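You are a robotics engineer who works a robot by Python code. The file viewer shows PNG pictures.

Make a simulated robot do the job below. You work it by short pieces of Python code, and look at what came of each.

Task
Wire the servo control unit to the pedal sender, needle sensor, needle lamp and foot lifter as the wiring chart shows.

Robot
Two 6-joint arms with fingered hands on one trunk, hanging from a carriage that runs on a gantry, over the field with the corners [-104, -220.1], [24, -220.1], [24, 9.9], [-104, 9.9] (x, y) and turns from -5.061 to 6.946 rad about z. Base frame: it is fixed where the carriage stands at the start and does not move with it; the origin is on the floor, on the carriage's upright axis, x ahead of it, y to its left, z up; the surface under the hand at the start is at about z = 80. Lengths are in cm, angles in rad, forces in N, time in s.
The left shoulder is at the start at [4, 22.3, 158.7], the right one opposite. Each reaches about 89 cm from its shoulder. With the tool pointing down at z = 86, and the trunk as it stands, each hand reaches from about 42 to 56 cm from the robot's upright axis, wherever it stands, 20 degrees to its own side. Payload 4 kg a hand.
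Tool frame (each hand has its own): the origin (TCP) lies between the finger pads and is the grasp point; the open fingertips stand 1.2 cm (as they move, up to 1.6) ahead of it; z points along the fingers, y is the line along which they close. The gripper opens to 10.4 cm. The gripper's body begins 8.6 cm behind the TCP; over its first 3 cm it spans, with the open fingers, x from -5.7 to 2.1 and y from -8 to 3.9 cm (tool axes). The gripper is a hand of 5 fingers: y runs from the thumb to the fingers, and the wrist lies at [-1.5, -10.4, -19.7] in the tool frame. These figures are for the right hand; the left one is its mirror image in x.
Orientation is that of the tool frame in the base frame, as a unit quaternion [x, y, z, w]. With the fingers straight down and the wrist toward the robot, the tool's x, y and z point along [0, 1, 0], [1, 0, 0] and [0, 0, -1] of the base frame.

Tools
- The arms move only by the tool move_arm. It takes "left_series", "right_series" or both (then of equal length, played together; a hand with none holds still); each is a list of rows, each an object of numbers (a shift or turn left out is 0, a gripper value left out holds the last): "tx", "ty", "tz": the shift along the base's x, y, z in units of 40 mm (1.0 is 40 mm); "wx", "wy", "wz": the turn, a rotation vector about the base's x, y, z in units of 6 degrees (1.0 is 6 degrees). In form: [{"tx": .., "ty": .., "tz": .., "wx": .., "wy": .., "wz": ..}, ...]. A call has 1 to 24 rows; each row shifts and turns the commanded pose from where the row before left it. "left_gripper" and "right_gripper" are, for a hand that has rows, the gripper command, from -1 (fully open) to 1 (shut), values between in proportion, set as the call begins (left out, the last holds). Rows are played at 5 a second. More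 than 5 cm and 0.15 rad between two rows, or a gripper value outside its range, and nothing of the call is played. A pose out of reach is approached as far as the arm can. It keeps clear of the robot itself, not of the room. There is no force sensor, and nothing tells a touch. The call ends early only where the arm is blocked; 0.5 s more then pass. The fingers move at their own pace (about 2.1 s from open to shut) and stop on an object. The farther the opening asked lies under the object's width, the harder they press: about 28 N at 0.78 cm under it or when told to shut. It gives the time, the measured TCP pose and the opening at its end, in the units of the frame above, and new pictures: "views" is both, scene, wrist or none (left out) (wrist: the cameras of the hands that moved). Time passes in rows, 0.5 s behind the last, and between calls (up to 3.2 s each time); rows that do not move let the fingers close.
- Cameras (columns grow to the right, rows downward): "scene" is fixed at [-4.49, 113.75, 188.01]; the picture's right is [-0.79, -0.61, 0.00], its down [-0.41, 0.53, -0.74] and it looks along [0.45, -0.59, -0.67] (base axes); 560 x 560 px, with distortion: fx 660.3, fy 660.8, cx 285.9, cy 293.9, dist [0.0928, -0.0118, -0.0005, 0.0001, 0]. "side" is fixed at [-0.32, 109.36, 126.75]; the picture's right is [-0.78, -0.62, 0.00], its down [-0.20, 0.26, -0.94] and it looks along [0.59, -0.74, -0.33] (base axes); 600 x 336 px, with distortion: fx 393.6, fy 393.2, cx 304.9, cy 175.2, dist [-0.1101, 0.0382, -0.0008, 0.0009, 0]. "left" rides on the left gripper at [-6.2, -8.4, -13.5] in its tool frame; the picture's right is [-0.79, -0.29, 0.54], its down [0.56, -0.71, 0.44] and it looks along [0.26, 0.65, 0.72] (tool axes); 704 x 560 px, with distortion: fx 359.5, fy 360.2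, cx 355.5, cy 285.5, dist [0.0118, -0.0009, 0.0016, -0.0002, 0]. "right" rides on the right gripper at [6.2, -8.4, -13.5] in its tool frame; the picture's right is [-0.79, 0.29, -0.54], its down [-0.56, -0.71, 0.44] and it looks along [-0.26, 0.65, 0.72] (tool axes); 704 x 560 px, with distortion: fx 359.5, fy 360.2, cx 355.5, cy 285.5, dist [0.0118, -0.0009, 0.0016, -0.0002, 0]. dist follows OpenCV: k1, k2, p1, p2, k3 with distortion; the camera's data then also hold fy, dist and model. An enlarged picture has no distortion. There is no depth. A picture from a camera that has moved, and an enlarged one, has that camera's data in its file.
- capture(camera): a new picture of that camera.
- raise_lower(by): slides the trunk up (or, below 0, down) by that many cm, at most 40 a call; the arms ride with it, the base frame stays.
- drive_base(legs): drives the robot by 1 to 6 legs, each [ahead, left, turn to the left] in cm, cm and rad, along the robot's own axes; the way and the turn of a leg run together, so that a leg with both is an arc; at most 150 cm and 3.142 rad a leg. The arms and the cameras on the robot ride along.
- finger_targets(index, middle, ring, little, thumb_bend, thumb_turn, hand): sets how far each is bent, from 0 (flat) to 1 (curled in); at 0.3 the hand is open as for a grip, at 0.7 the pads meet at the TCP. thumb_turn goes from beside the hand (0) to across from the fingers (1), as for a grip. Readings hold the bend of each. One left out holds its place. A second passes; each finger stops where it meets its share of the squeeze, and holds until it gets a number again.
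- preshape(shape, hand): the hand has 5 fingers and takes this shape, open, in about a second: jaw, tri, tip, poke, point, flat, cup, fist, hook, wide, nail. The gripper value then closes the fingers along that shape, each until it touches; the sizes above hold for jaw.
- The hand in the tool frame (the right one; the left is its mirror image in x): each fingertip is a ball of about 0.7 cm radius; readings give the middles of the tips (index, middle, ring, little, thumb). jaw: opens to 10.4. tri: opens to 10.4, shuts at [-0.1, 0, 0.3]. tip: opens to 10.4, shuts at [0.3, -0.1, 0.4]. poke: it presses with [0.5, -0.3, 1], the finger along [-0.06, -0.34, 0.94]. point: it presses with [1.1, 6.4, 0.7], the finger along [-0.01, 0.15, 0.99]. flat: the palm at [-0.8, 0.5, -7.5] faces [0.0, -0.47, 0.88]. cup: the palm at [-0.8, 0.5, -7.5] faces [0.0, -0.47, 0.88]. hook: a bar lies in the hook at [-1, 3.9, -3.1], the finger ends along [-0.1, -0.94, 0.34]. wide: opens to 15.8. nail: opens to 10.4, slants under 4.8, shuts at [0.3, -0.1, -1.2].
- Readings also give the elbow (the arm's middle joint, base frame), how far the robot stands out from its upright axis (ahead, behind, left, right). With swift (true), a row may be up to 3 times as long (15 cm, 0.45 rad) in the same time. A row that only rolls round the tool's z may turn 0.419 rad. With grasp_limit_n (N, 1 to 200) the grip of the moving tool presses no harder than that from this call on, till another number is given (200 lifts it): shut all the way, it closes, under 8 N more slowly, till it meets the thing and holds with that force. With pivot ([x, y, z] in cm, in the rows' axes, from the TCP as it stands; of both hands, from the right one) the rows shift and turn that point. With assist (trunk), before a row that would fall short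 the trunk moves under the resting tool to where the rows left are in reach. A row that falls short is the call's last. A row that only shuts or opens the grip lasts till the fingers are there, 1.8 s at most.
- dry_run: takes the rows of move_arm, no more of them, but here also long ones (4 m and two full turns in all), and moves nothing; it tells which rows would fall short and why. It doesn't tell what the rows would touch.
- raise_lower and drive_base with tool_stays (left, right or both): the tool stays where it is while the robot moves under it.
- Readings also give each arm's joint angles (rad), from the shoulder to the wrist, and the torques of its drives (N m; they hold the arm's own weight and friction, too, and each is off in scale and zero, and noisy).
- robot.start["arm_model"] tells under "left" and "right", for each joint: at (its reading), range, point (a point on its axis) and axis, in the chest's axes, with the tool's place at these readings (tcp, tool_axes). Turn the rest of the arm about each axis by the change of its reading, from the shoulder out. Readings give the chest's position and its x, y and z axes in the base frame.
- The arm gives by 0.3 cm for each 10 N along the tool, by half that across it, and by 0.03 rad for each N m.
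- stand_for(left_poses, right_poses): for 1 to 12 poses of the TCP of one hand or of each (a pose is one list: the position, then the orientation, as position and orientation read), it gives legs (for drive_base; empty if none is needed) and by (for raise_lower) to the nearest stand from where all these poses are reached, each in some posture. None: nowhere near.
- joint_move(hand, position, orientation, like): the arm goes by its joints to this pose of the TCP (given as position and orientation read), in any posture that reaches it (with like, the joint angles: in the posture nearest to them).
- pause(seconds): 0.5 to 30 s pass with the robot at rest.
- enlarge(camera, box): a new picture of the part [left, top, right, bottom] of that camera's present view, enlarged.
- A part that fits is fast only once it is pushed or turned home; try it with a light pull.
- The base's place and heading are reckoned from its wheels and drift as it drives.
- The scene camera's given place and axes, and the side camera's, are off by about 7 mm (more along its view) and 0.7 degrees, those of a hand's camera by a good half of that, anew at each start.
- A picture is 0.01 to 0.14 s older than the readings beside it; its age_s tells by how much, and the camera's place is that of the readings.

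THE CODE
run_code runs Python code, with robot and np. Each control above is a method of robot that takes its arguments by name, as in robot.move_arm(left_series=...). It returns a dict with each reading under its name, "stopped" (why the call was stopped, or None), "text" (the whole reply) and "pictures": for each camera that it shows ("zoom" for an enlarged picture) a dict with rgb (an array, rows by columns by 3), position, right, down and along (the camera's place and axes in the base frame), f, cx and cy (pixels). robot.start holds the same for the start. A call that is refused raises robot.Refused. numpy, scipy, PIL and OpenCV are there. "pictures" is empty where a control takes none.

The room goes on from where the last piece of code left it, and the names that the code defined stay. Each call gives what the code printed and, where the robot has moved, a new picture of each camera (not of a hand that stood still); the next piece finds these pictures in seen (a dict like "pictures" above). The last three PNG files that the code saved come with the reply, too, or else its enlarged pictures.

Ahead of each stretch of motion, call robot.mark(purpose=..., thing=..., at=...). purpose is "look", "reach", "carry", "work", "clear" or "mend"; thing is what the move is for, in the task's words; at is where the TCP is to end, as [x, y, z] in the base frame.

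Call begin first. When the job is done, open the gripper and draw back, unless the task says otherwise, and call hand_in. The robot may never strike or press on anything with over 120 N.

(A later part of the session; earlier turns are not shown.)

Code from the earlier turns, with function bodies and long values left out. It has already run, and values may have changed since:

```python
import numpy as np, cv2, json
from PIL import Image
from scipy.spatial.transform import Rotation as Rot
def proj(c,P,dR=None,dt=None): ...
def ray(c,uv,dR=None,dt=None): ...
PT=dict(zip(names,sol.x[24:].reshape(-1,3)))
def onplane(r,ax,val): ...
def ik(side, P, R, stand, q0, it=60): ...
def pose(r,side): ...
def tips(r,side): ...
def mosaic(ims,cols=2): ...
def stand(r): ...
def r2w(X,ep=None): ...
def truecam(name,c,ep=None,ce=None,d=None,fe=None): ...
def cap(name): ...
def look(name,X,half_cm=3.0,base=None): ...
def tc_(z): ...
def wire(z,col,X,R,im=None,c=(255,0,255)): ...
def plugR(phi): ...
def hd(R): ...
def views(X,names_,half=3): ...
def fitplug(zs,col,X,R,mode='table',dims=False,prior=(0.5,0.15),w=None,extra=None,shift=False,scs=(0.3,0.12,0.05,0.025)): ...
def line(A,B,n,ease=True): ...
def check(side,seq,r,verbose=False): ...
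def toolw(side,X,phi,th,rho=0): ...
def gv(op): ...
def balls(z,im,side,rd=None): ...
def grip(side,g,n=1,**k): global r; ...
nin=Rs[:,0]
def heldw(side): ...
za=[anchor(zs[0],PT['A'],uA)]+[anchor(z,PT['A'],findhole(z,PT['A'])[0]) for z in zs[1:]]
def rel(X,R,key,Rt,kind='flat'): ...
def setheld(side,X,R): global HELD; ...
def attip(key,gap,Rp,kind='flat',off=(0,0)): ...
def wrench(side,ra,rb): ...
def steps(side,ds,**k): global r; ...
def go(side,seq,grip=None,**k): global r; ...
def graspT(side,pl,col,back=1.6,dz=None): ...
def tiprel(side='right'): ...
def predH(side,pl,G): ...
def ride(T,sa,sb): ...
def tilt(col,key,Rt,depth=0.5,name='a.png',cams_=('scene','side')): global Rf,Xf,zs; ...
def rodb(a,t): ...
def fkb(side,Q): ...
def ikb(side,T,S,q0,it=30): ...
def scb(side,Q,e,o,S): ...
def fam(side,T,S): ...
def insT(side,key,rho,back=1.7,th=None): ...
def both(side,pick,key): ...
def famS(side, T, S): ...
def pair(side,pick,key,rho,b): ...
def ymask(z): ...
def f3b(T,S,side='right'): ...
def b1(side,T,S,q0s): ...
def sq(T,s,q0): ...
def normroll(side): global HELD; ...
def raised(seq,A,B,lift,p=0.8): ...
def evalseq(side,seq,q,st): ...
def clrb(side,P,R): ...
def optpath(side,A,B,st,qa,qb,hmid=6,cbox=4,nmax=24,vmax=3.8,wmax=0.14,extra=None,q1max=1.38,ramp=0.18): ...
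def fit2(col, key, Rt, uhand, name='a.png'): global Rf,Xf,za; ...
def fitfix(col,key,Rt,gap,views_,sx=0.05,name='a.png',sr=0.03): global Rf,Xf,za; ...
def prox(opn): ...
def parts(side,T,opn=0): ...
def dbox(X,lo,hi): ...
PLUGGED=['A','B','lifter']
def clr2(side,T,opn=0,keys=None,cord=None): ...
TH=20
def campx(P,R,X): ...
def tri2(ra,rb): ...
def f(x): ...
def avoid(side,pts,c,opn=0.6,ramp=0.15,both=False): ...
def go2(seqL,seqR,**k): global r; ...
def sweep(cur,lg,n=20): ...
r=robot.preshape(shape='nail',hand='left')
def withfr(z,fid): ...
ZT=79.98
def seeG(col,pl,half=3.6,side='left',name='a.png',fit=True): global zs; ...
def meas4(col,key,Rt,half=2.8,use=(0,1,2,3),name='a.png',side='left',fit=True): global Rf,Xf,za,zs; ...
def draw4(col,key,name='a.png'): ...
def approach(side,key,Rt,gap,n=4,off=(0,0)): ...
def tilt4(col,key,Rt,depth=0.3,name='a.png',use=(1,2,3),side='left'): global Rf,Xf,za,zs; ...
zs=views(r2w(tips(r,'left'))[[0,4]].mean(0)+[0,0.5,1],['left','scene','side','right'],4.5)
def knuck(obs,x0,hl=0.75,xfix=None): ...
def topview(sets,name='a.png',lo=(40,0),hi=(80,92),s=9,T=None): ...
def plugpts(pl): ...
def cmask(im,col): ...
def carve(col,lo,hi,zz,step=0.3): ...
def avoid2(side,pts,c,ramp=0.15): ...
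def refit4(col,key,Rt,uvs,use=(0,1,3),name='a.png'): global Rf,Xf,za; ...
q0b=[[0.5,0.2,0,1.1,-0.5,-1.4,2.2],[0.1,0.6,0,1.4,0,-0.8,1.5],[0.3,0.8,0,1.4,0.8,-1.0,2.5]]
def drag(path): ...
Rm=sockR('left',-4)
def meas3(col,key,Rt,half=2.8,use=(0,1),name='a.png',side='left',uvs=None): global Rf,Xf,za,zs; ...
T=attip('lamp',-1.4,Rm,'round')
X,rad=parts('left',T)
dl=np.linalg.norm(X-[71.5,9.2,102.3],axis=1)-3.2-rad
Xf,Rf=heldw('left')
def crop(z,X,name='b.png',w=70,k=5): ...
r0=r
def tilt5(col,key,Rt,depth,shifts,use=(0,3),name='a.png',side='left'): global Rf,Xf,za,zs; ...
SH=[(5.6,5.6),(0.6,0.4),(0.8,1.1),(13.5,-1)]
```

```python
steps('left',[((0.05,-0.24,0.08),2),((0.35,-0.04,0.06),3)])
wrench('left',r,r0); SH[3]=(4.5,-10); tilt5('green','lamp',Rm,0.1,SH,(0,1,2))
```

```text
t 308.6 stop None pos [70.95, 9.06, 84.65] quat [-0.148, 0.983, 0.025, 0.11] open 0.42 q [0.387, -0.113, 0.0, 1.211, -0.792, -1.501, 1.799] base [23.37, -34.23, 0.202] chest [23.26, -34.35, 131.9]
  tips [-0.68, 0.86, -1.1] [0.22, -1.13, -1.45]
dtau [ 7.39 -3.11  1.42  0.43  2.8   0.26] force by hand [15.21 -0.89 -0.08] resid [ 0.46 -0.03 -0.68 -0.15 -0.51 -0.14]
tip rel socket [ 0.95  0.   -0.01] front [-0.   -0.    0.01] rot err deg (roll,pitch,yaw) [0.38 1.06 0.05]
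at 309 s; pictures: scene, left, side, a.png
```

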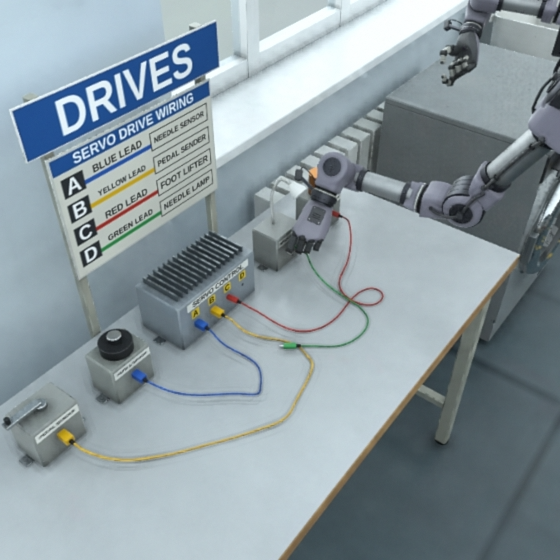

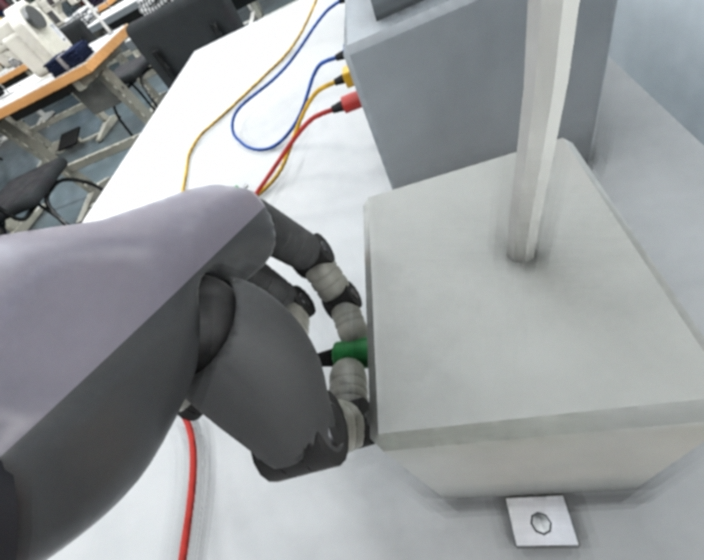

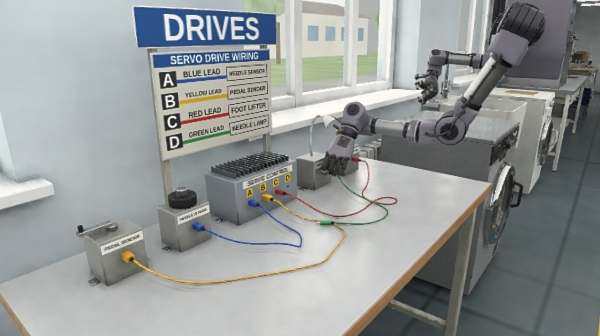

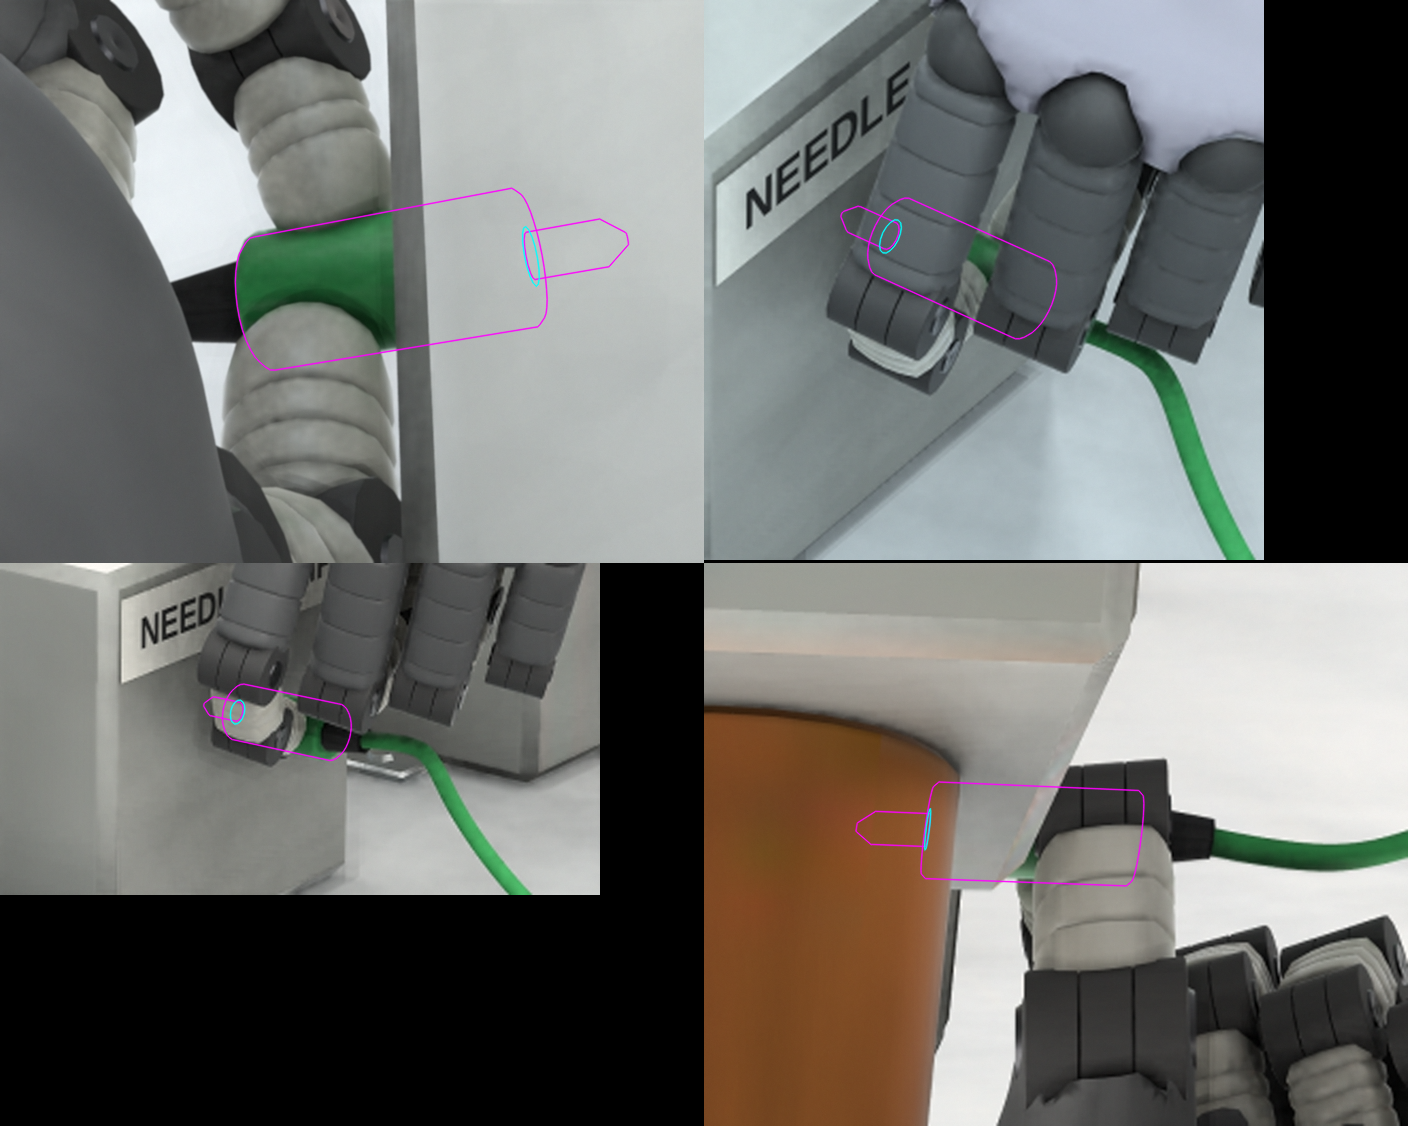

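```python
steps('left',[((0.15,0,0),1),((0,0,0),1),((-1.35,0.0,-0.2),5)])
wrench('left',r,r0); SH[3]=(13.5,-1); tilt5('green','lamp',Rm,0.0,SH,(0,1,2))
```

```text
t 310.7 stop None pos [70.68, 9.02, 84.7] quat [-0.145, 0.983, 0.024, 0.114] open 0.41 q [0.363, -0.113, 0.0, 1.25, -0.791, -1.499, 1.787] base [23.45, -34.4, 0.201] chest [23.49, -34.4, 132.0]
  tips [-0.68, 0.86, -1.1] [-0.12, -1.18, -1.25]
dtau [-0.76  0.46  0.12 -0.65 -1.19  0.01] force by hand [-5.28 -1.15  3.26] resid [ 0.13 -0.03 -0.23 -0.12 -0.15  0.12]
tip rel socket [0.95 0.01 0.01] front [0.   0.01 0.05] rot err deg (roll,pitch,yaw) [ 0.07  2.28 -0.  ]
at 311 s; pictures: scene, right, side, a.png
```

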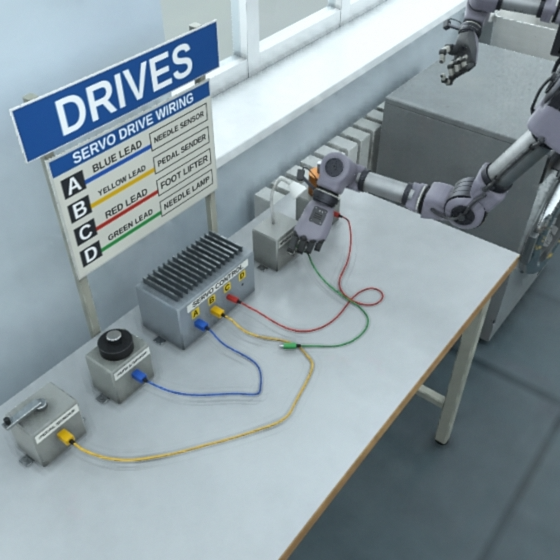

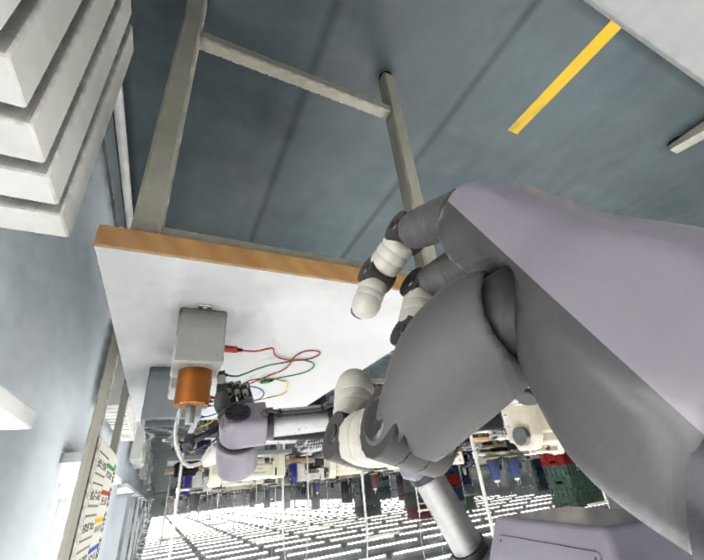

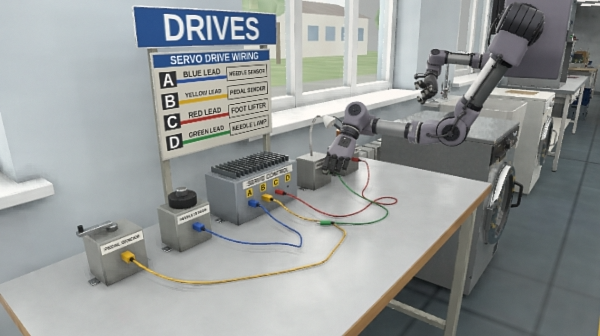

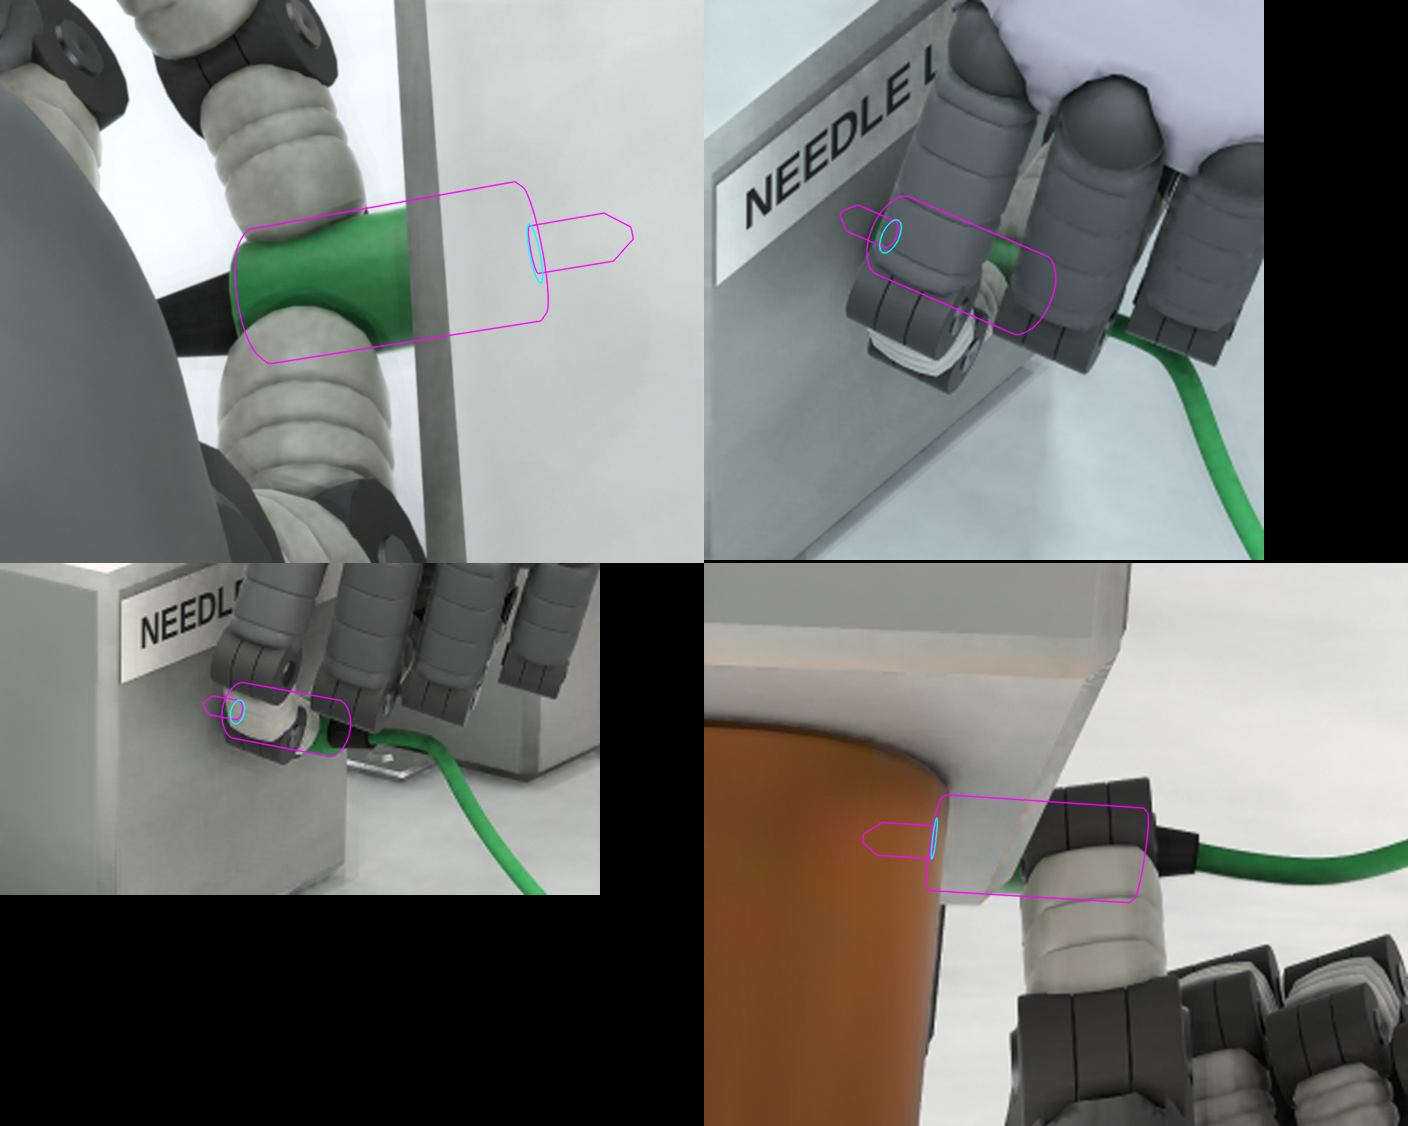

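```python
PLUGGED.append('lamp')
c=truecam('scene',cap('scene')); Xg=onplane(ray(c,(290,346)),2,80.7); print(Xg)
zz=[look('scene',Xg,5),look('side',Xg,4),look('right',Xg,5)]
zz[2]=dict(zz[2]); k=zz[2]['f']/zs[3]['f']; zz[2]['cx']+=4*k; zz[2]['cy']+=0
g1=fitplug(zz[:2],'green',Xg+1.4*plugR(38)[:,0],plugR(38),mode='free',w=[1,1],prior=(1,0.3),extra=lambda X,R:np.array([(X[2]-ZT-0.675)/0.04])); print(g1[0],hd(g1[1]),g1[1][2])
Image.fromarray(mosaic([wire(z,'green',*g1) for z in zz],2)).save('a.png')
z2=[look('scene',Xg,9),look('side',Xg,7)]
YL=carve('yellow',(46,24,80.05),(66,42,83),z2,0.15); RL=carve('red',(48,18,80.05),(66,36,84),z2,0.2)
g1=(g1[0],plugR(hd(g1[1])))
for nm,C in (('yellow',YL),('red',RL)):
    p=(C-g1[0])@g1[1]; print(nm)
    for a in np.arange(-7,4.1,1):
        k=(np.abs(p[:,0]-a)<0.15)&(np.abs(p[:,1])<8)
        if k.any(): print(a,p[k].mean(0).round(2),np.ptp(p[k],axis=0).round(1),'lowest',p[k][p[k][:,2]<p[k][:,2].min()+0.2].mean(0).round(2))
```

```text
[55.12 32.48 80.7 ]
[56.34 33.29 80.64] 37.193250309366555 [-0.03 -0.41  0.91]
yellow
-6.0 [-6.01  6.24  0.19] [0.3 5.  2.3] lowest [-6.01  5.43 -0.51]
-5.0 [-4.99  2.4  -0.27] [0.3 1.8 0.9] lowest [-5.    2.1  -0.51]
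-4.0 [-4.    0.76 -0.3 ] [0.3 1.6 0.8] lowest [-3.99  0.46 -0.52]
0.0 [ 0.05 -1.86 -0.35] [0.2 1.1 0.6] lowest [ 0.05 -2.08 -0.51]
1.0 [ 1.   -2.14 -0.34] [0.3 1.1 0.6] lowest [ 1.   -2.34 -0.52]
2.0 [ 1.99 -2.27 -0.26] [0.3 1.2 0.8] lowest [ 1.98 -2.55 -0.52]
3.0 [ 3.01 -2.38 -0.15] [0.3 1.5 1.1] lowest [ 3.01 -2.81 -0.5 ]
4.0 [ 4.01 -2.38  0.07] [0.3 1.7 1.2] lowest [ 4.   -3.12 -0.48]
red
-7.0 [-7.   -5.33 -0.36] [0.2 1.  0.6] lowest [-7.04 -5.57 -0.59]
-6.0 [-5.99 -4.99 -0.33] [0.2 1.  0.6] lowest [-6.01 -5.29 -0.59]
-5.0 [-4.99 -4.79 -0.25] [0.2 1.2 0.8] lowest [-4.97 -5.22 -0.59]
-4.0 [-3.99 -4.64 -0.1 ] [0.2 1.4 1. ] lowest [-4.   -5.37 -0.59]
-3.0 [-2.99 -4.56  0.13] [0.2 1.4 1. ] lowest [-2.88 -5.22 -0.39]
-2.0 [-1.98 -4.58  0.38] [0.2 1.4 1. ] lowest [-2.   -5.38 -0.19]
-1.0 [-1.   -4.77  0.64] [0.2 1.2 0.8] lowest [-1.   -5.39  0.21]
0.0 [ 0.01 -4.88  1.07] [0.2 1.4 1. ] lowest [-0.06 -5.47  0.61]
1.0 [ 1.   -5.15  1.5 ] [0.2 1.6 1. ] lowest [ 0.98 -5.76  1.01]
2.0 [ 2.   -5.41  1.94] [0.2 1.7 1. ] lowest [ 2.04 -6.18  1.41]
3.0 [ 3.   -5.77  2.43] [0.2 1.8 1.2] lowest [ 2.96 -6.63  1.81]
4.0 [ 4.   -6.25  2.86] [0.2 1.4 0.8] lowest [ 3.95 -6.8   2.41]
at 311 s; pictures: a.png
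```

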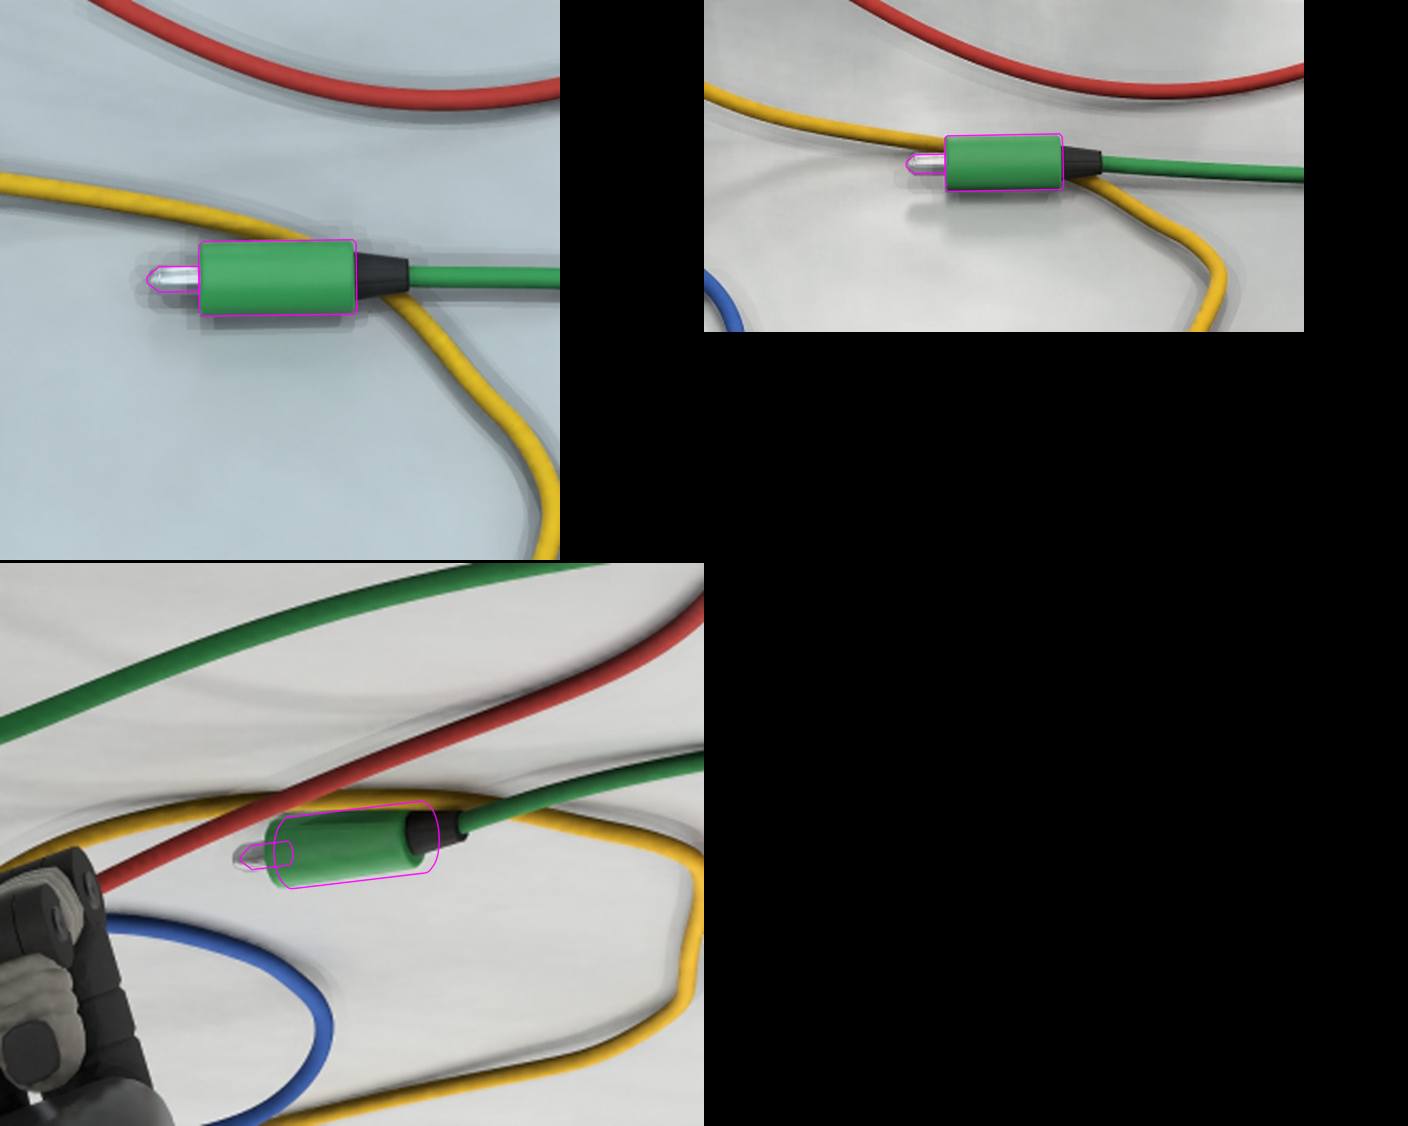

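```python
st=stand(r); ql=np.array(r['left_joint angles']); A=pose(r,'left')
def gp(ax,lat,dz,phi=35,rho=0): return toolw('left',g1[0]+g1[1]@np.array([ax,lat,dz]),phi,TH,rho)
Hh=gp(-2.25,-0.15,2.0); G=gp(-2.25,2.0,0.25)
sc,qh=b1('left',Hh,np.array([st]),q0b[:2]); qh=qh[0]; print(sc,qh,b1('left',G,np.array([st]),q0b[:2]))
B1=(A[0]+[-1.9,-0.2,2.1],A[1]); q1,e=ik('left',*B1,st,ql)
zz=[look('scene',np.array([58,15,82.]),22),look('side',np.array([58,15,82.]),16)]
GC=carve('green',(40,0,80.1),(68,32,86),zz); RC2=carve('red',(42,-8,80.1),(70,34,86),zz)
LP=np.linspace(PT['lamp'],PT['lamp']-[5.5,0,0],8); OB=np.concatenate([GC[::15],RC2[::25],LP]); print(len(OB))
seq=line(A,B1,3)+optpath('left',B1,Hh,st,q1,qh,hmid=7,cbox=5,nmax=21,ramp=0.25,vmax=3.2,extra=avoid('left',OB,2.5,0.6,0.15,True))
check('left',seq,r)
for T in seq:
    X,rad=parts('left',T); dl=np.linalg.norm(X-[71.5,9.2,102.3],axis=1)-3.2-rad
    print(T[0].round(1),clr2('left',T,0.6,['lamp'],OB),dl.min().round(1))
```

```text
[0.45] [ 0.21  0.43  0.    1.25 -0.22 -1.55  2.28] (array([0.53]), array([[ 0.2 ,  0.45,  0.  ,  1.18, -0.19, -1.48,  2.29]]))
158
rows 13 table [8.1, 9.2, 10.1, 10.2, 9.9, 9.6, 9.2, 8.6, 7.6, 6.1, 4.3, 2.8, 1.9] 
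boxes [3.0, 4.2, 5.0, 5.0, 5.1, 5.3, 5.2, 5.3, 7.1, 7.6, 8.4, 9.4, 10.2] elbow z 97.6
check: margin 0.25 max dq 0.12 lowest elbow/wrist 97.6 end q [ 0.21  0.43  0.    1.25 -0.22 -1.55  2.28]
[70.1  9.  85.3] {'table': (6.03, 20), 'box': (1.64, 20), 'lamp': (0.37, 1), 'cord': (0.9, 3)} 2.4
[69.3  8.9 86.2] {'table': (6.91, 20), 'box': (2.41, 13), 'lamp': (1.09, 1), 'cord': (1.74, 3)} 2.4
[68.8  8.8 86.8] {'table': (7.52, 20), 'box': (2.41, 13), 'lamp': (1.8, 1), 'cord': (2.29, 0)} 2.4
[67.6  9.  87.7] {'table': (8.26, 20), 'box': (2.98, 13), 'lamp': (2.76, 1), 'cord': (2.95, 1)} 3.0
[65.9  9.3 88.9] {'table': (9.0, 0), 'box': (4.18, 13), 'lamp': (4.3, 1), 'cord': (3.84, 0)} 4.2
[63.6 10.4 89.9] {'table': (9.0, 0), 'box': (4.98, 22), 'lamp': (6.14, 20), 'cord': (4.74, 1)} 5.0
[61.3 12.3 90.2] {'table': (9.0, 0), 'box': (5.01, 22), 'lamp': (7.76, 20), 'cord': (5.33, 20)} 5.0
[59.5 14.7 90. ] {'table': (9.0, 0), 'box': (5.08, 22), 'lamp': (9.36, 20), 'cord': (6.05, 20)} 5.1
[58.  17.3 89.6] {'table': (9.0, 0), 'box': (5.28, 22), 'lamp': (11.12, 20), 'cord': (5.74, 20)} 5.3
[56.8 19.9 89.1] {'table': (9.0, 0), 'box': (5.22, 27), 'lamp': (12.74, 21), 'cord': (5.71, 20)} 5.2
[55.7 22.7 88.4] {'table': (8.56, 20), 'box': (5.25, 27), 'lamp': (14.12, 21), 'cord': (6.94, 20)} 5.3
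[55.  25.4 87.3] {'table': (7.7, 20), 'box': (7.09, 27), 'lamp': (15.65, 21), 'cord': (6.33, 8)} 7.1
[54.8 27.8 85.7] {'table': (6.25, 20), 'box': (7.62, 15), 'lamp': (16.74, 15), 'cord': (5.37, 1)} 7.6
[54.8 29.7 83.8] {'table': (4.58, 20), 'box': (8.37, 15), 'lamp': (16.42, 15), 'cord': (3.08, 0)} 8.4
[54.8 31.  82.3] {'table': (2.95, 18), 'box': (9.42, 15), 'lamp': (16.4, 15), 'cord': (1.56, 0)} 9.4
[54.8 31.8 81.3] {'table': (1.9, 18), 'box': (10.24, 15), 'lamp': (16.54, 15), 'cord': (1.16, 0)} 10.2
at 311 s; pictures: 1320_zoom.png, 1322_zoom.png
```

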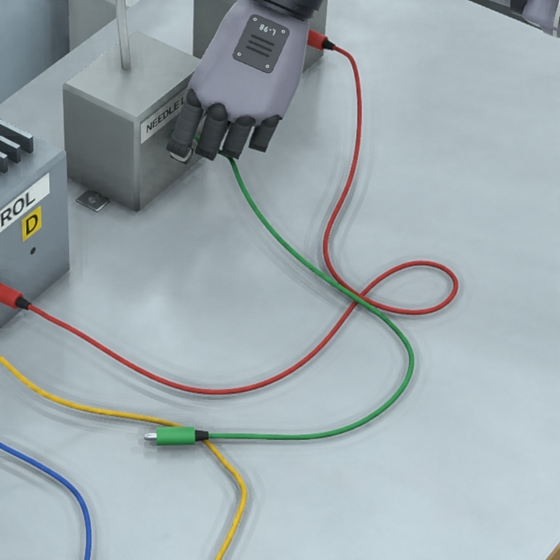

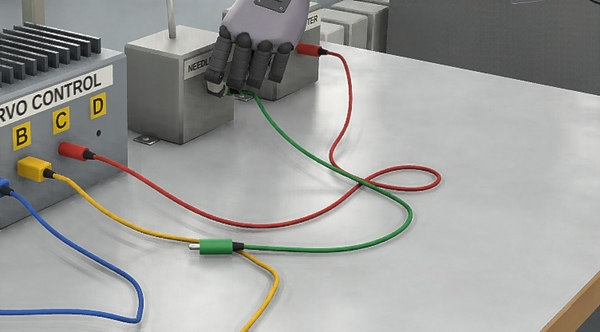

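```python
assert check('left',seq,r)>0.2
robot.mark(purpose='clear',thing='green plug in the needle lamp',at=B1[0].round(1).tolist())
grip('left',gv(2.4))
robot.mark(purpose='reach',thing='green plug for socket D',at=G[0].round(1).tolist())
go('left',seq)
def seeG2(col,pl,half=4,name='a.png'):
    global zs
    zs=views(pl[0]-1.8*pl[1][:,0]+[0,0,0.8],['left','scene','side','right'],half)
    p=fitplug([zs[0]],col,*pl,extra=lambda X,R:np.array([(X[2]-ZT-0.675)/0.01]),w=[1],prior=(1,0.3)); print('hand view only',(p[0]-pl[0])@pl[1],hd(p[1]).round(1))
    Image.fromarray(mosaic([balls(z,wire(z,col,*p),'left') for z in zs],2)).save(name)
    print('tips rel plug',((r2w(tips(r,'left'))[[0,4]]-p[0])@p[1]).round(2).tolist()); return p
gq=seeG2('green',g1)
```

```text
check: margin 0.25 max dq 0.12 lowest elbow/wrist 97.6 end q [ 0.21  0.43  0.    1.25 -0.22 -1.55  2.28]
t 312.3 stop None pos [70.4, 8.93, 84.56] quat [-0.146, 0.982, 0.024, 0.114] open 2.52 q [0.36, -0.113, 0.0, 1.255, -0.792, -1.503, 1.785] base [23.44, -34.4, 0.201] chest [23.4, -34.4, 131.84]
  tips [-0.72, 1.88, -1.2] [0.02, -2.08, -1.29] [0.71, 0.94, 0.95, 0.96, 0.5, 1.0]
t 316.0 stop None pos [54.85, 31.63, 81.4] quat [-0.425, 0.889, 0.033, 0.166] open 2.51 q [0.223, 0.419, 0.0, 1.237, -0.227, -1.559, 2.269] base [23.44, -34.4, 0.201] chest [23.4, -34.4, 131.84]
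  err [ 0.1  -0.12  0.09] [-0.16  0.52  0.02] tips [-0.72, 1.88, -1.2] [0.02, -2.08, -1.29]
hand view only [ 0.05 -0.08  0.01] 39.1
tips rel plug [[-2.31, 1.8, 1.95], [-2.25, -2.22, 2.13]]
at 316 s; pictures: scene, left, side, a.png
```

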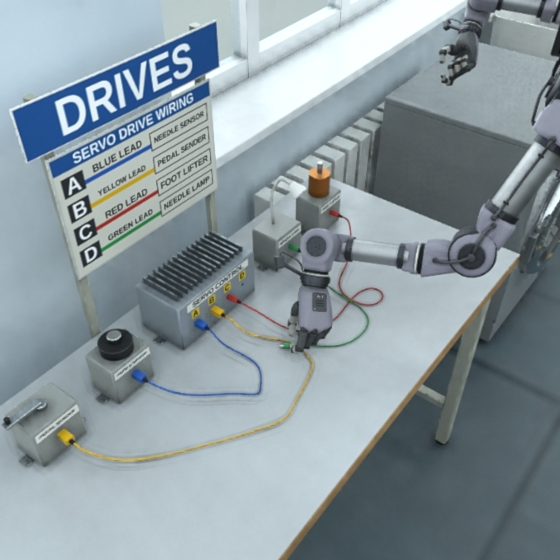

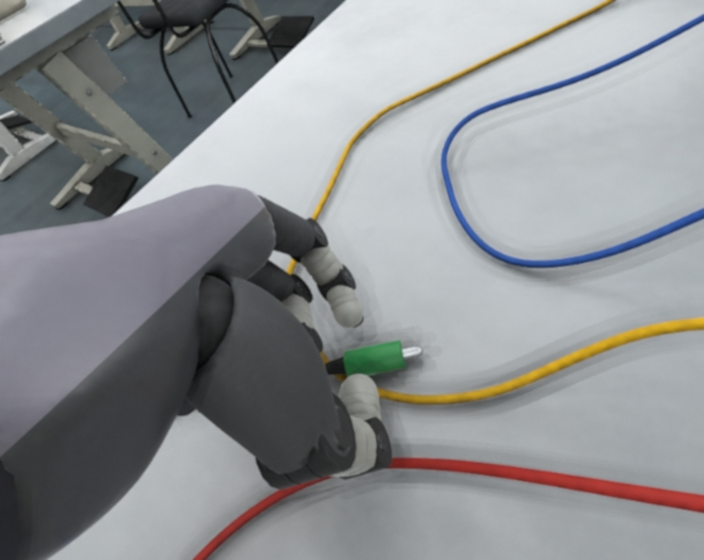

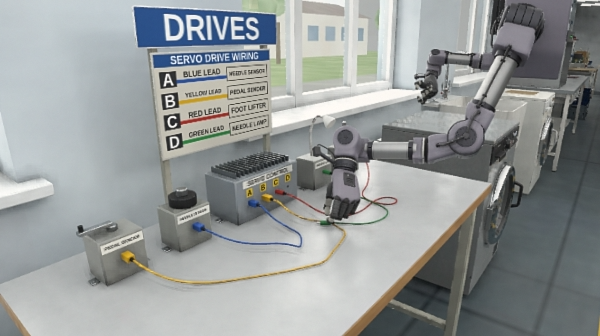

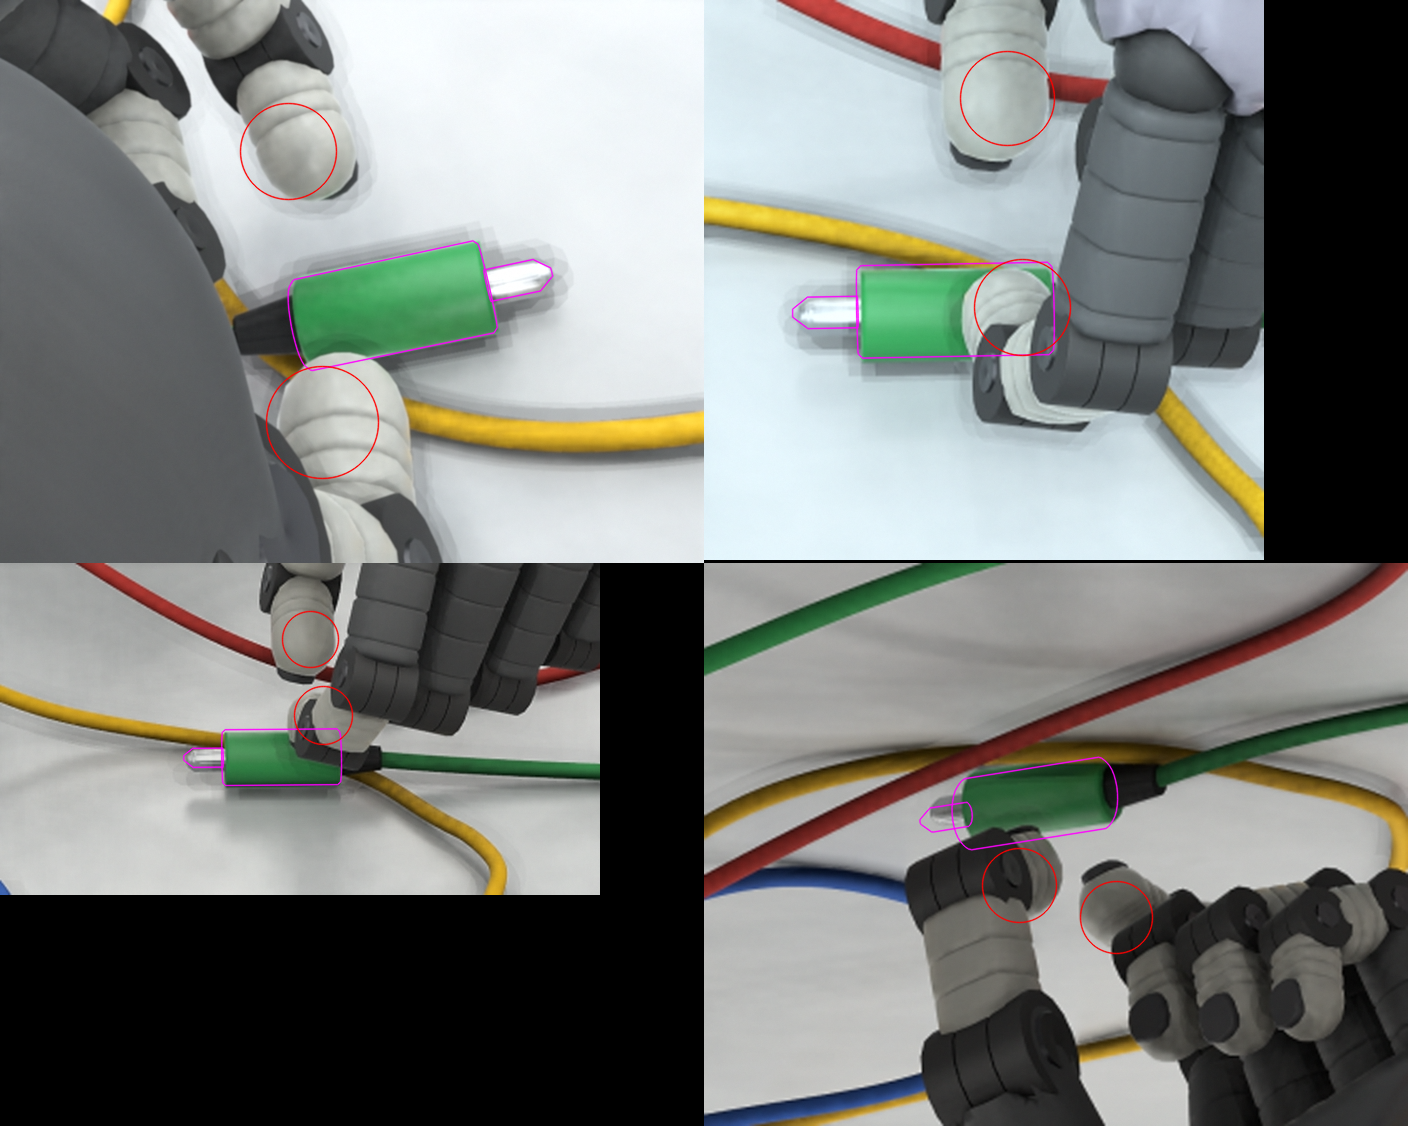

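```python
r0=r; Rg=plugR(38)
steps('left',[(Rg@[-0.1,0.45,-1.1],3),(Rg@[0,1.85,-0.1],4),(Rg@[0,0.0,-0.45],2)])
wrench('left',r,r0)
gq=seeG2('green',(gq[0]+Rg@[0,1.0,0],plugR(28)))
```

```text
t 318.1 stop None pos [53.25, 33.54, 79.83] quat [-0.425, 0.889, 0.033, 0.166] open 2.51 q [0.202, 0.45, 0.0, 1.183, -0.197, -1.487, 2.281] base [23.44, -34.4, 0.201] chest [23.4, -34.4, 131.84]
  tips [-0.72, 1.88, -1.2] [0.02, -2.08, -1.29]
dtau [-0.87  0.91 -0.37  0.05 -0.09  0.07] force by hand [-1.28  1.33 -0.46] resid [-0.17  0.09  0.23  0.2   0.13  0.05]
hand view only [-0.2   0.85 -0.  ] 47.1
tips rel plug [[-1.97, 2.72, 0.39], [-2.47, -1.27, 0.56]]
at 318 s; pictures: scene, left, side, a.png
```

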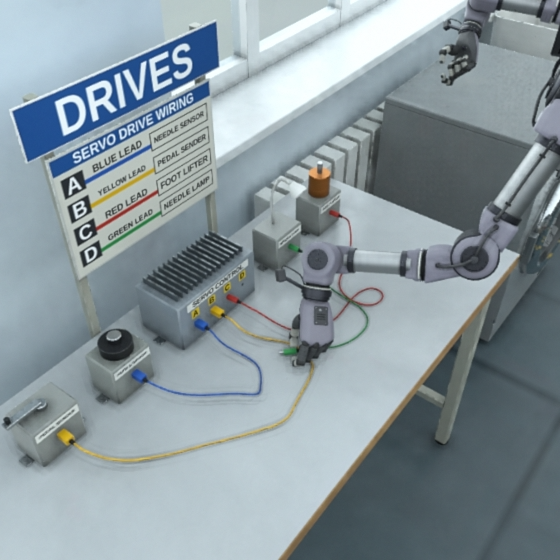

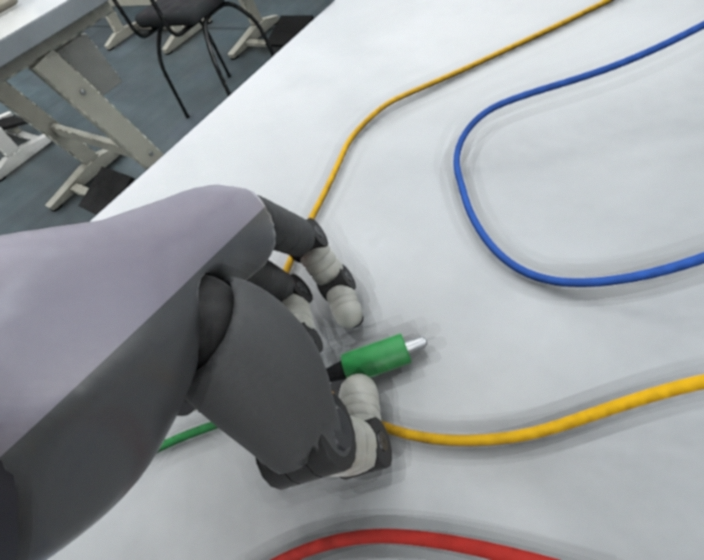

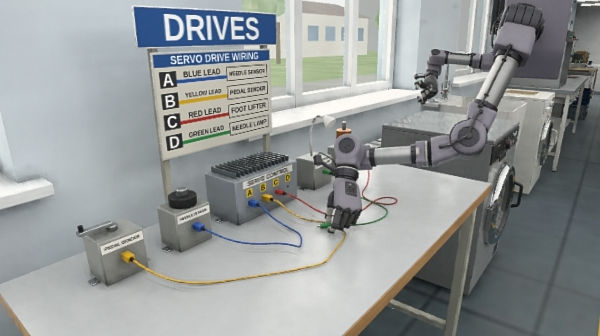

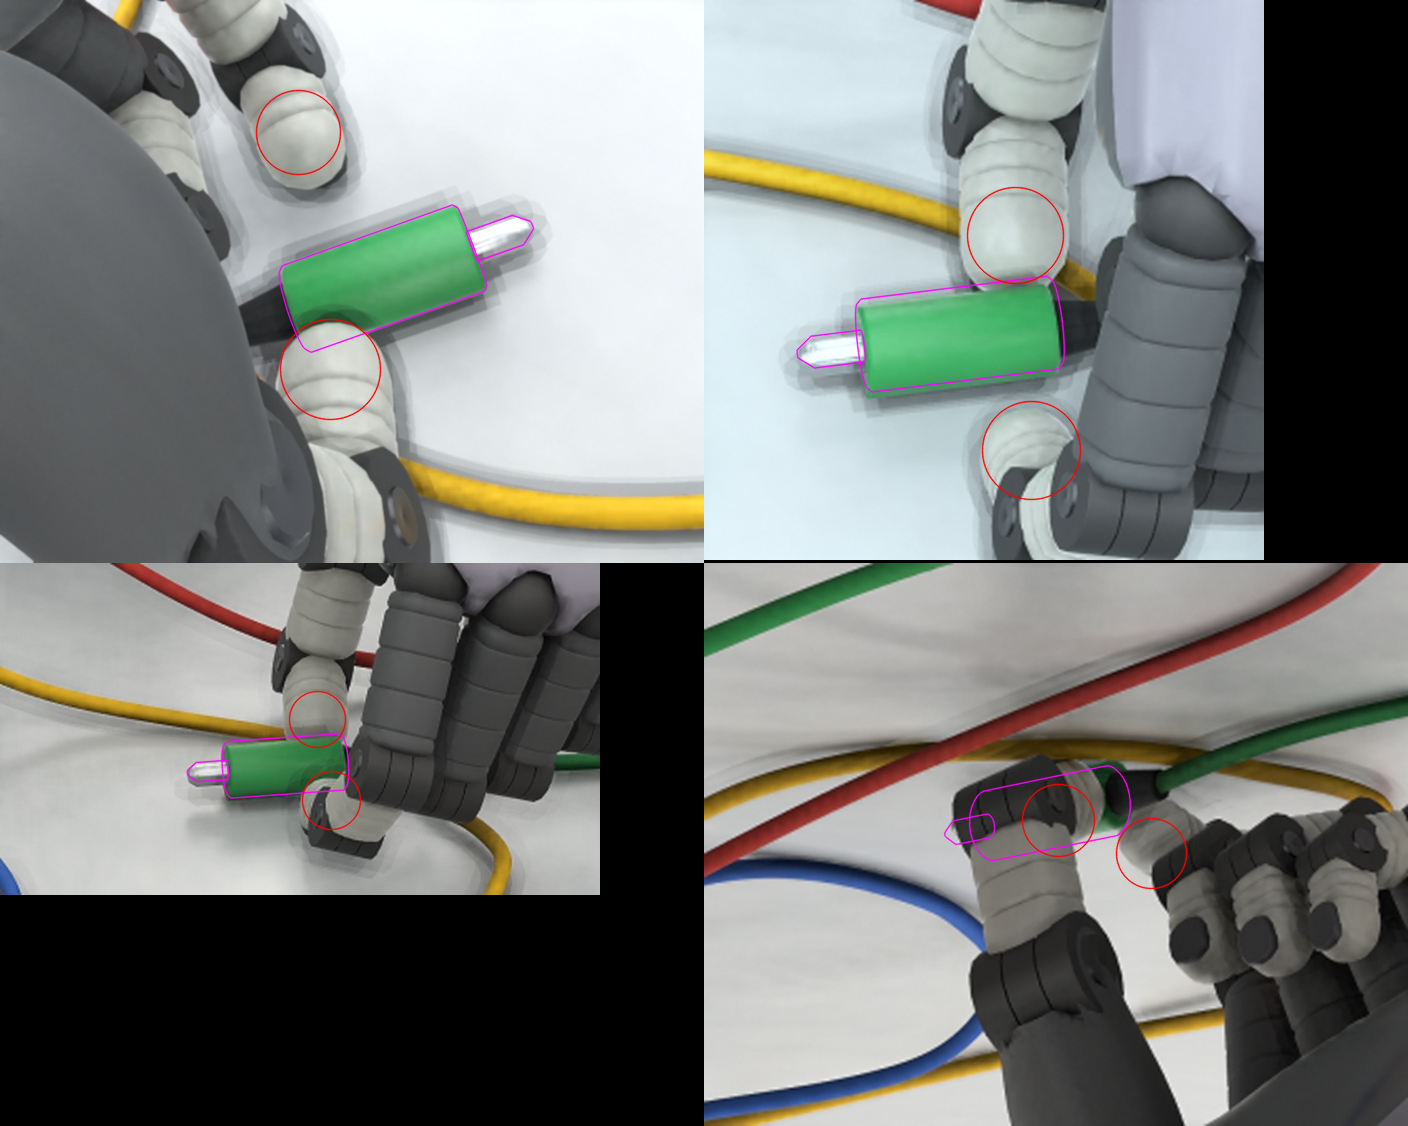

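```python
A=pose(r,'left'); cen=tips(r,'left')[[0,4]].mean(0); Rg=plugR(46)
W=Rot.from_rotvec(np.radians(9)*np.array([0,0,1.])).as_matrix()@Rot.from_rotvec(np.radians(2.5)*Rg[:,0]).as_matrix()
B=(cen+Rg@[-0.05,-0.12,-0.2]+W@(A[0]-cen),W@A[1]); seq=line(A,B,3,False); assert check('left',seq,r)>0.25
r0=r; go('left',seq); wrench('left',r,r0)
gq=seeG2('green',gq)
```

```text
check: margin 0.45 max dq 0.05 lowest elbow/wrist 98.2 end q [ 0.29  0.41  0.    1.07 -0.26 -1.56  2.39]
t 319.7 stop None pos [53.34, 33.53, 79.59] quat [-0.489, 0.856, 0.062, 0.156] open 2.52 q [0.29, 0.41, 0.0, 1.063, -0.26, -1.552, 2.388] base [23.44, -34.4, 0.201] chest [23.42, -34.39, 131.84]
  err [ 0.09  0.07 -0.04] [-0.19 -0.38 -0.27] tips [-0.72, 1.88, -1.2] [-0.13, -2.05, -1.28]
dtau [ 0.23 -0.32 -0.73  0.41 -0.3  -0.1 ] force by hand [ 0.27  0.18 -1.03] resid [ 0.47  0.01 -0.53  0.25 -0.38 -0.09]
hand view only [ 0.19 -0.02  0.  ] 48.6
tips rel plug [[-2.34, 2.69, 0.22], [-2.2, -1.28, 0.28]]
at 320 s; pictures: scene, left, side, a.png
```

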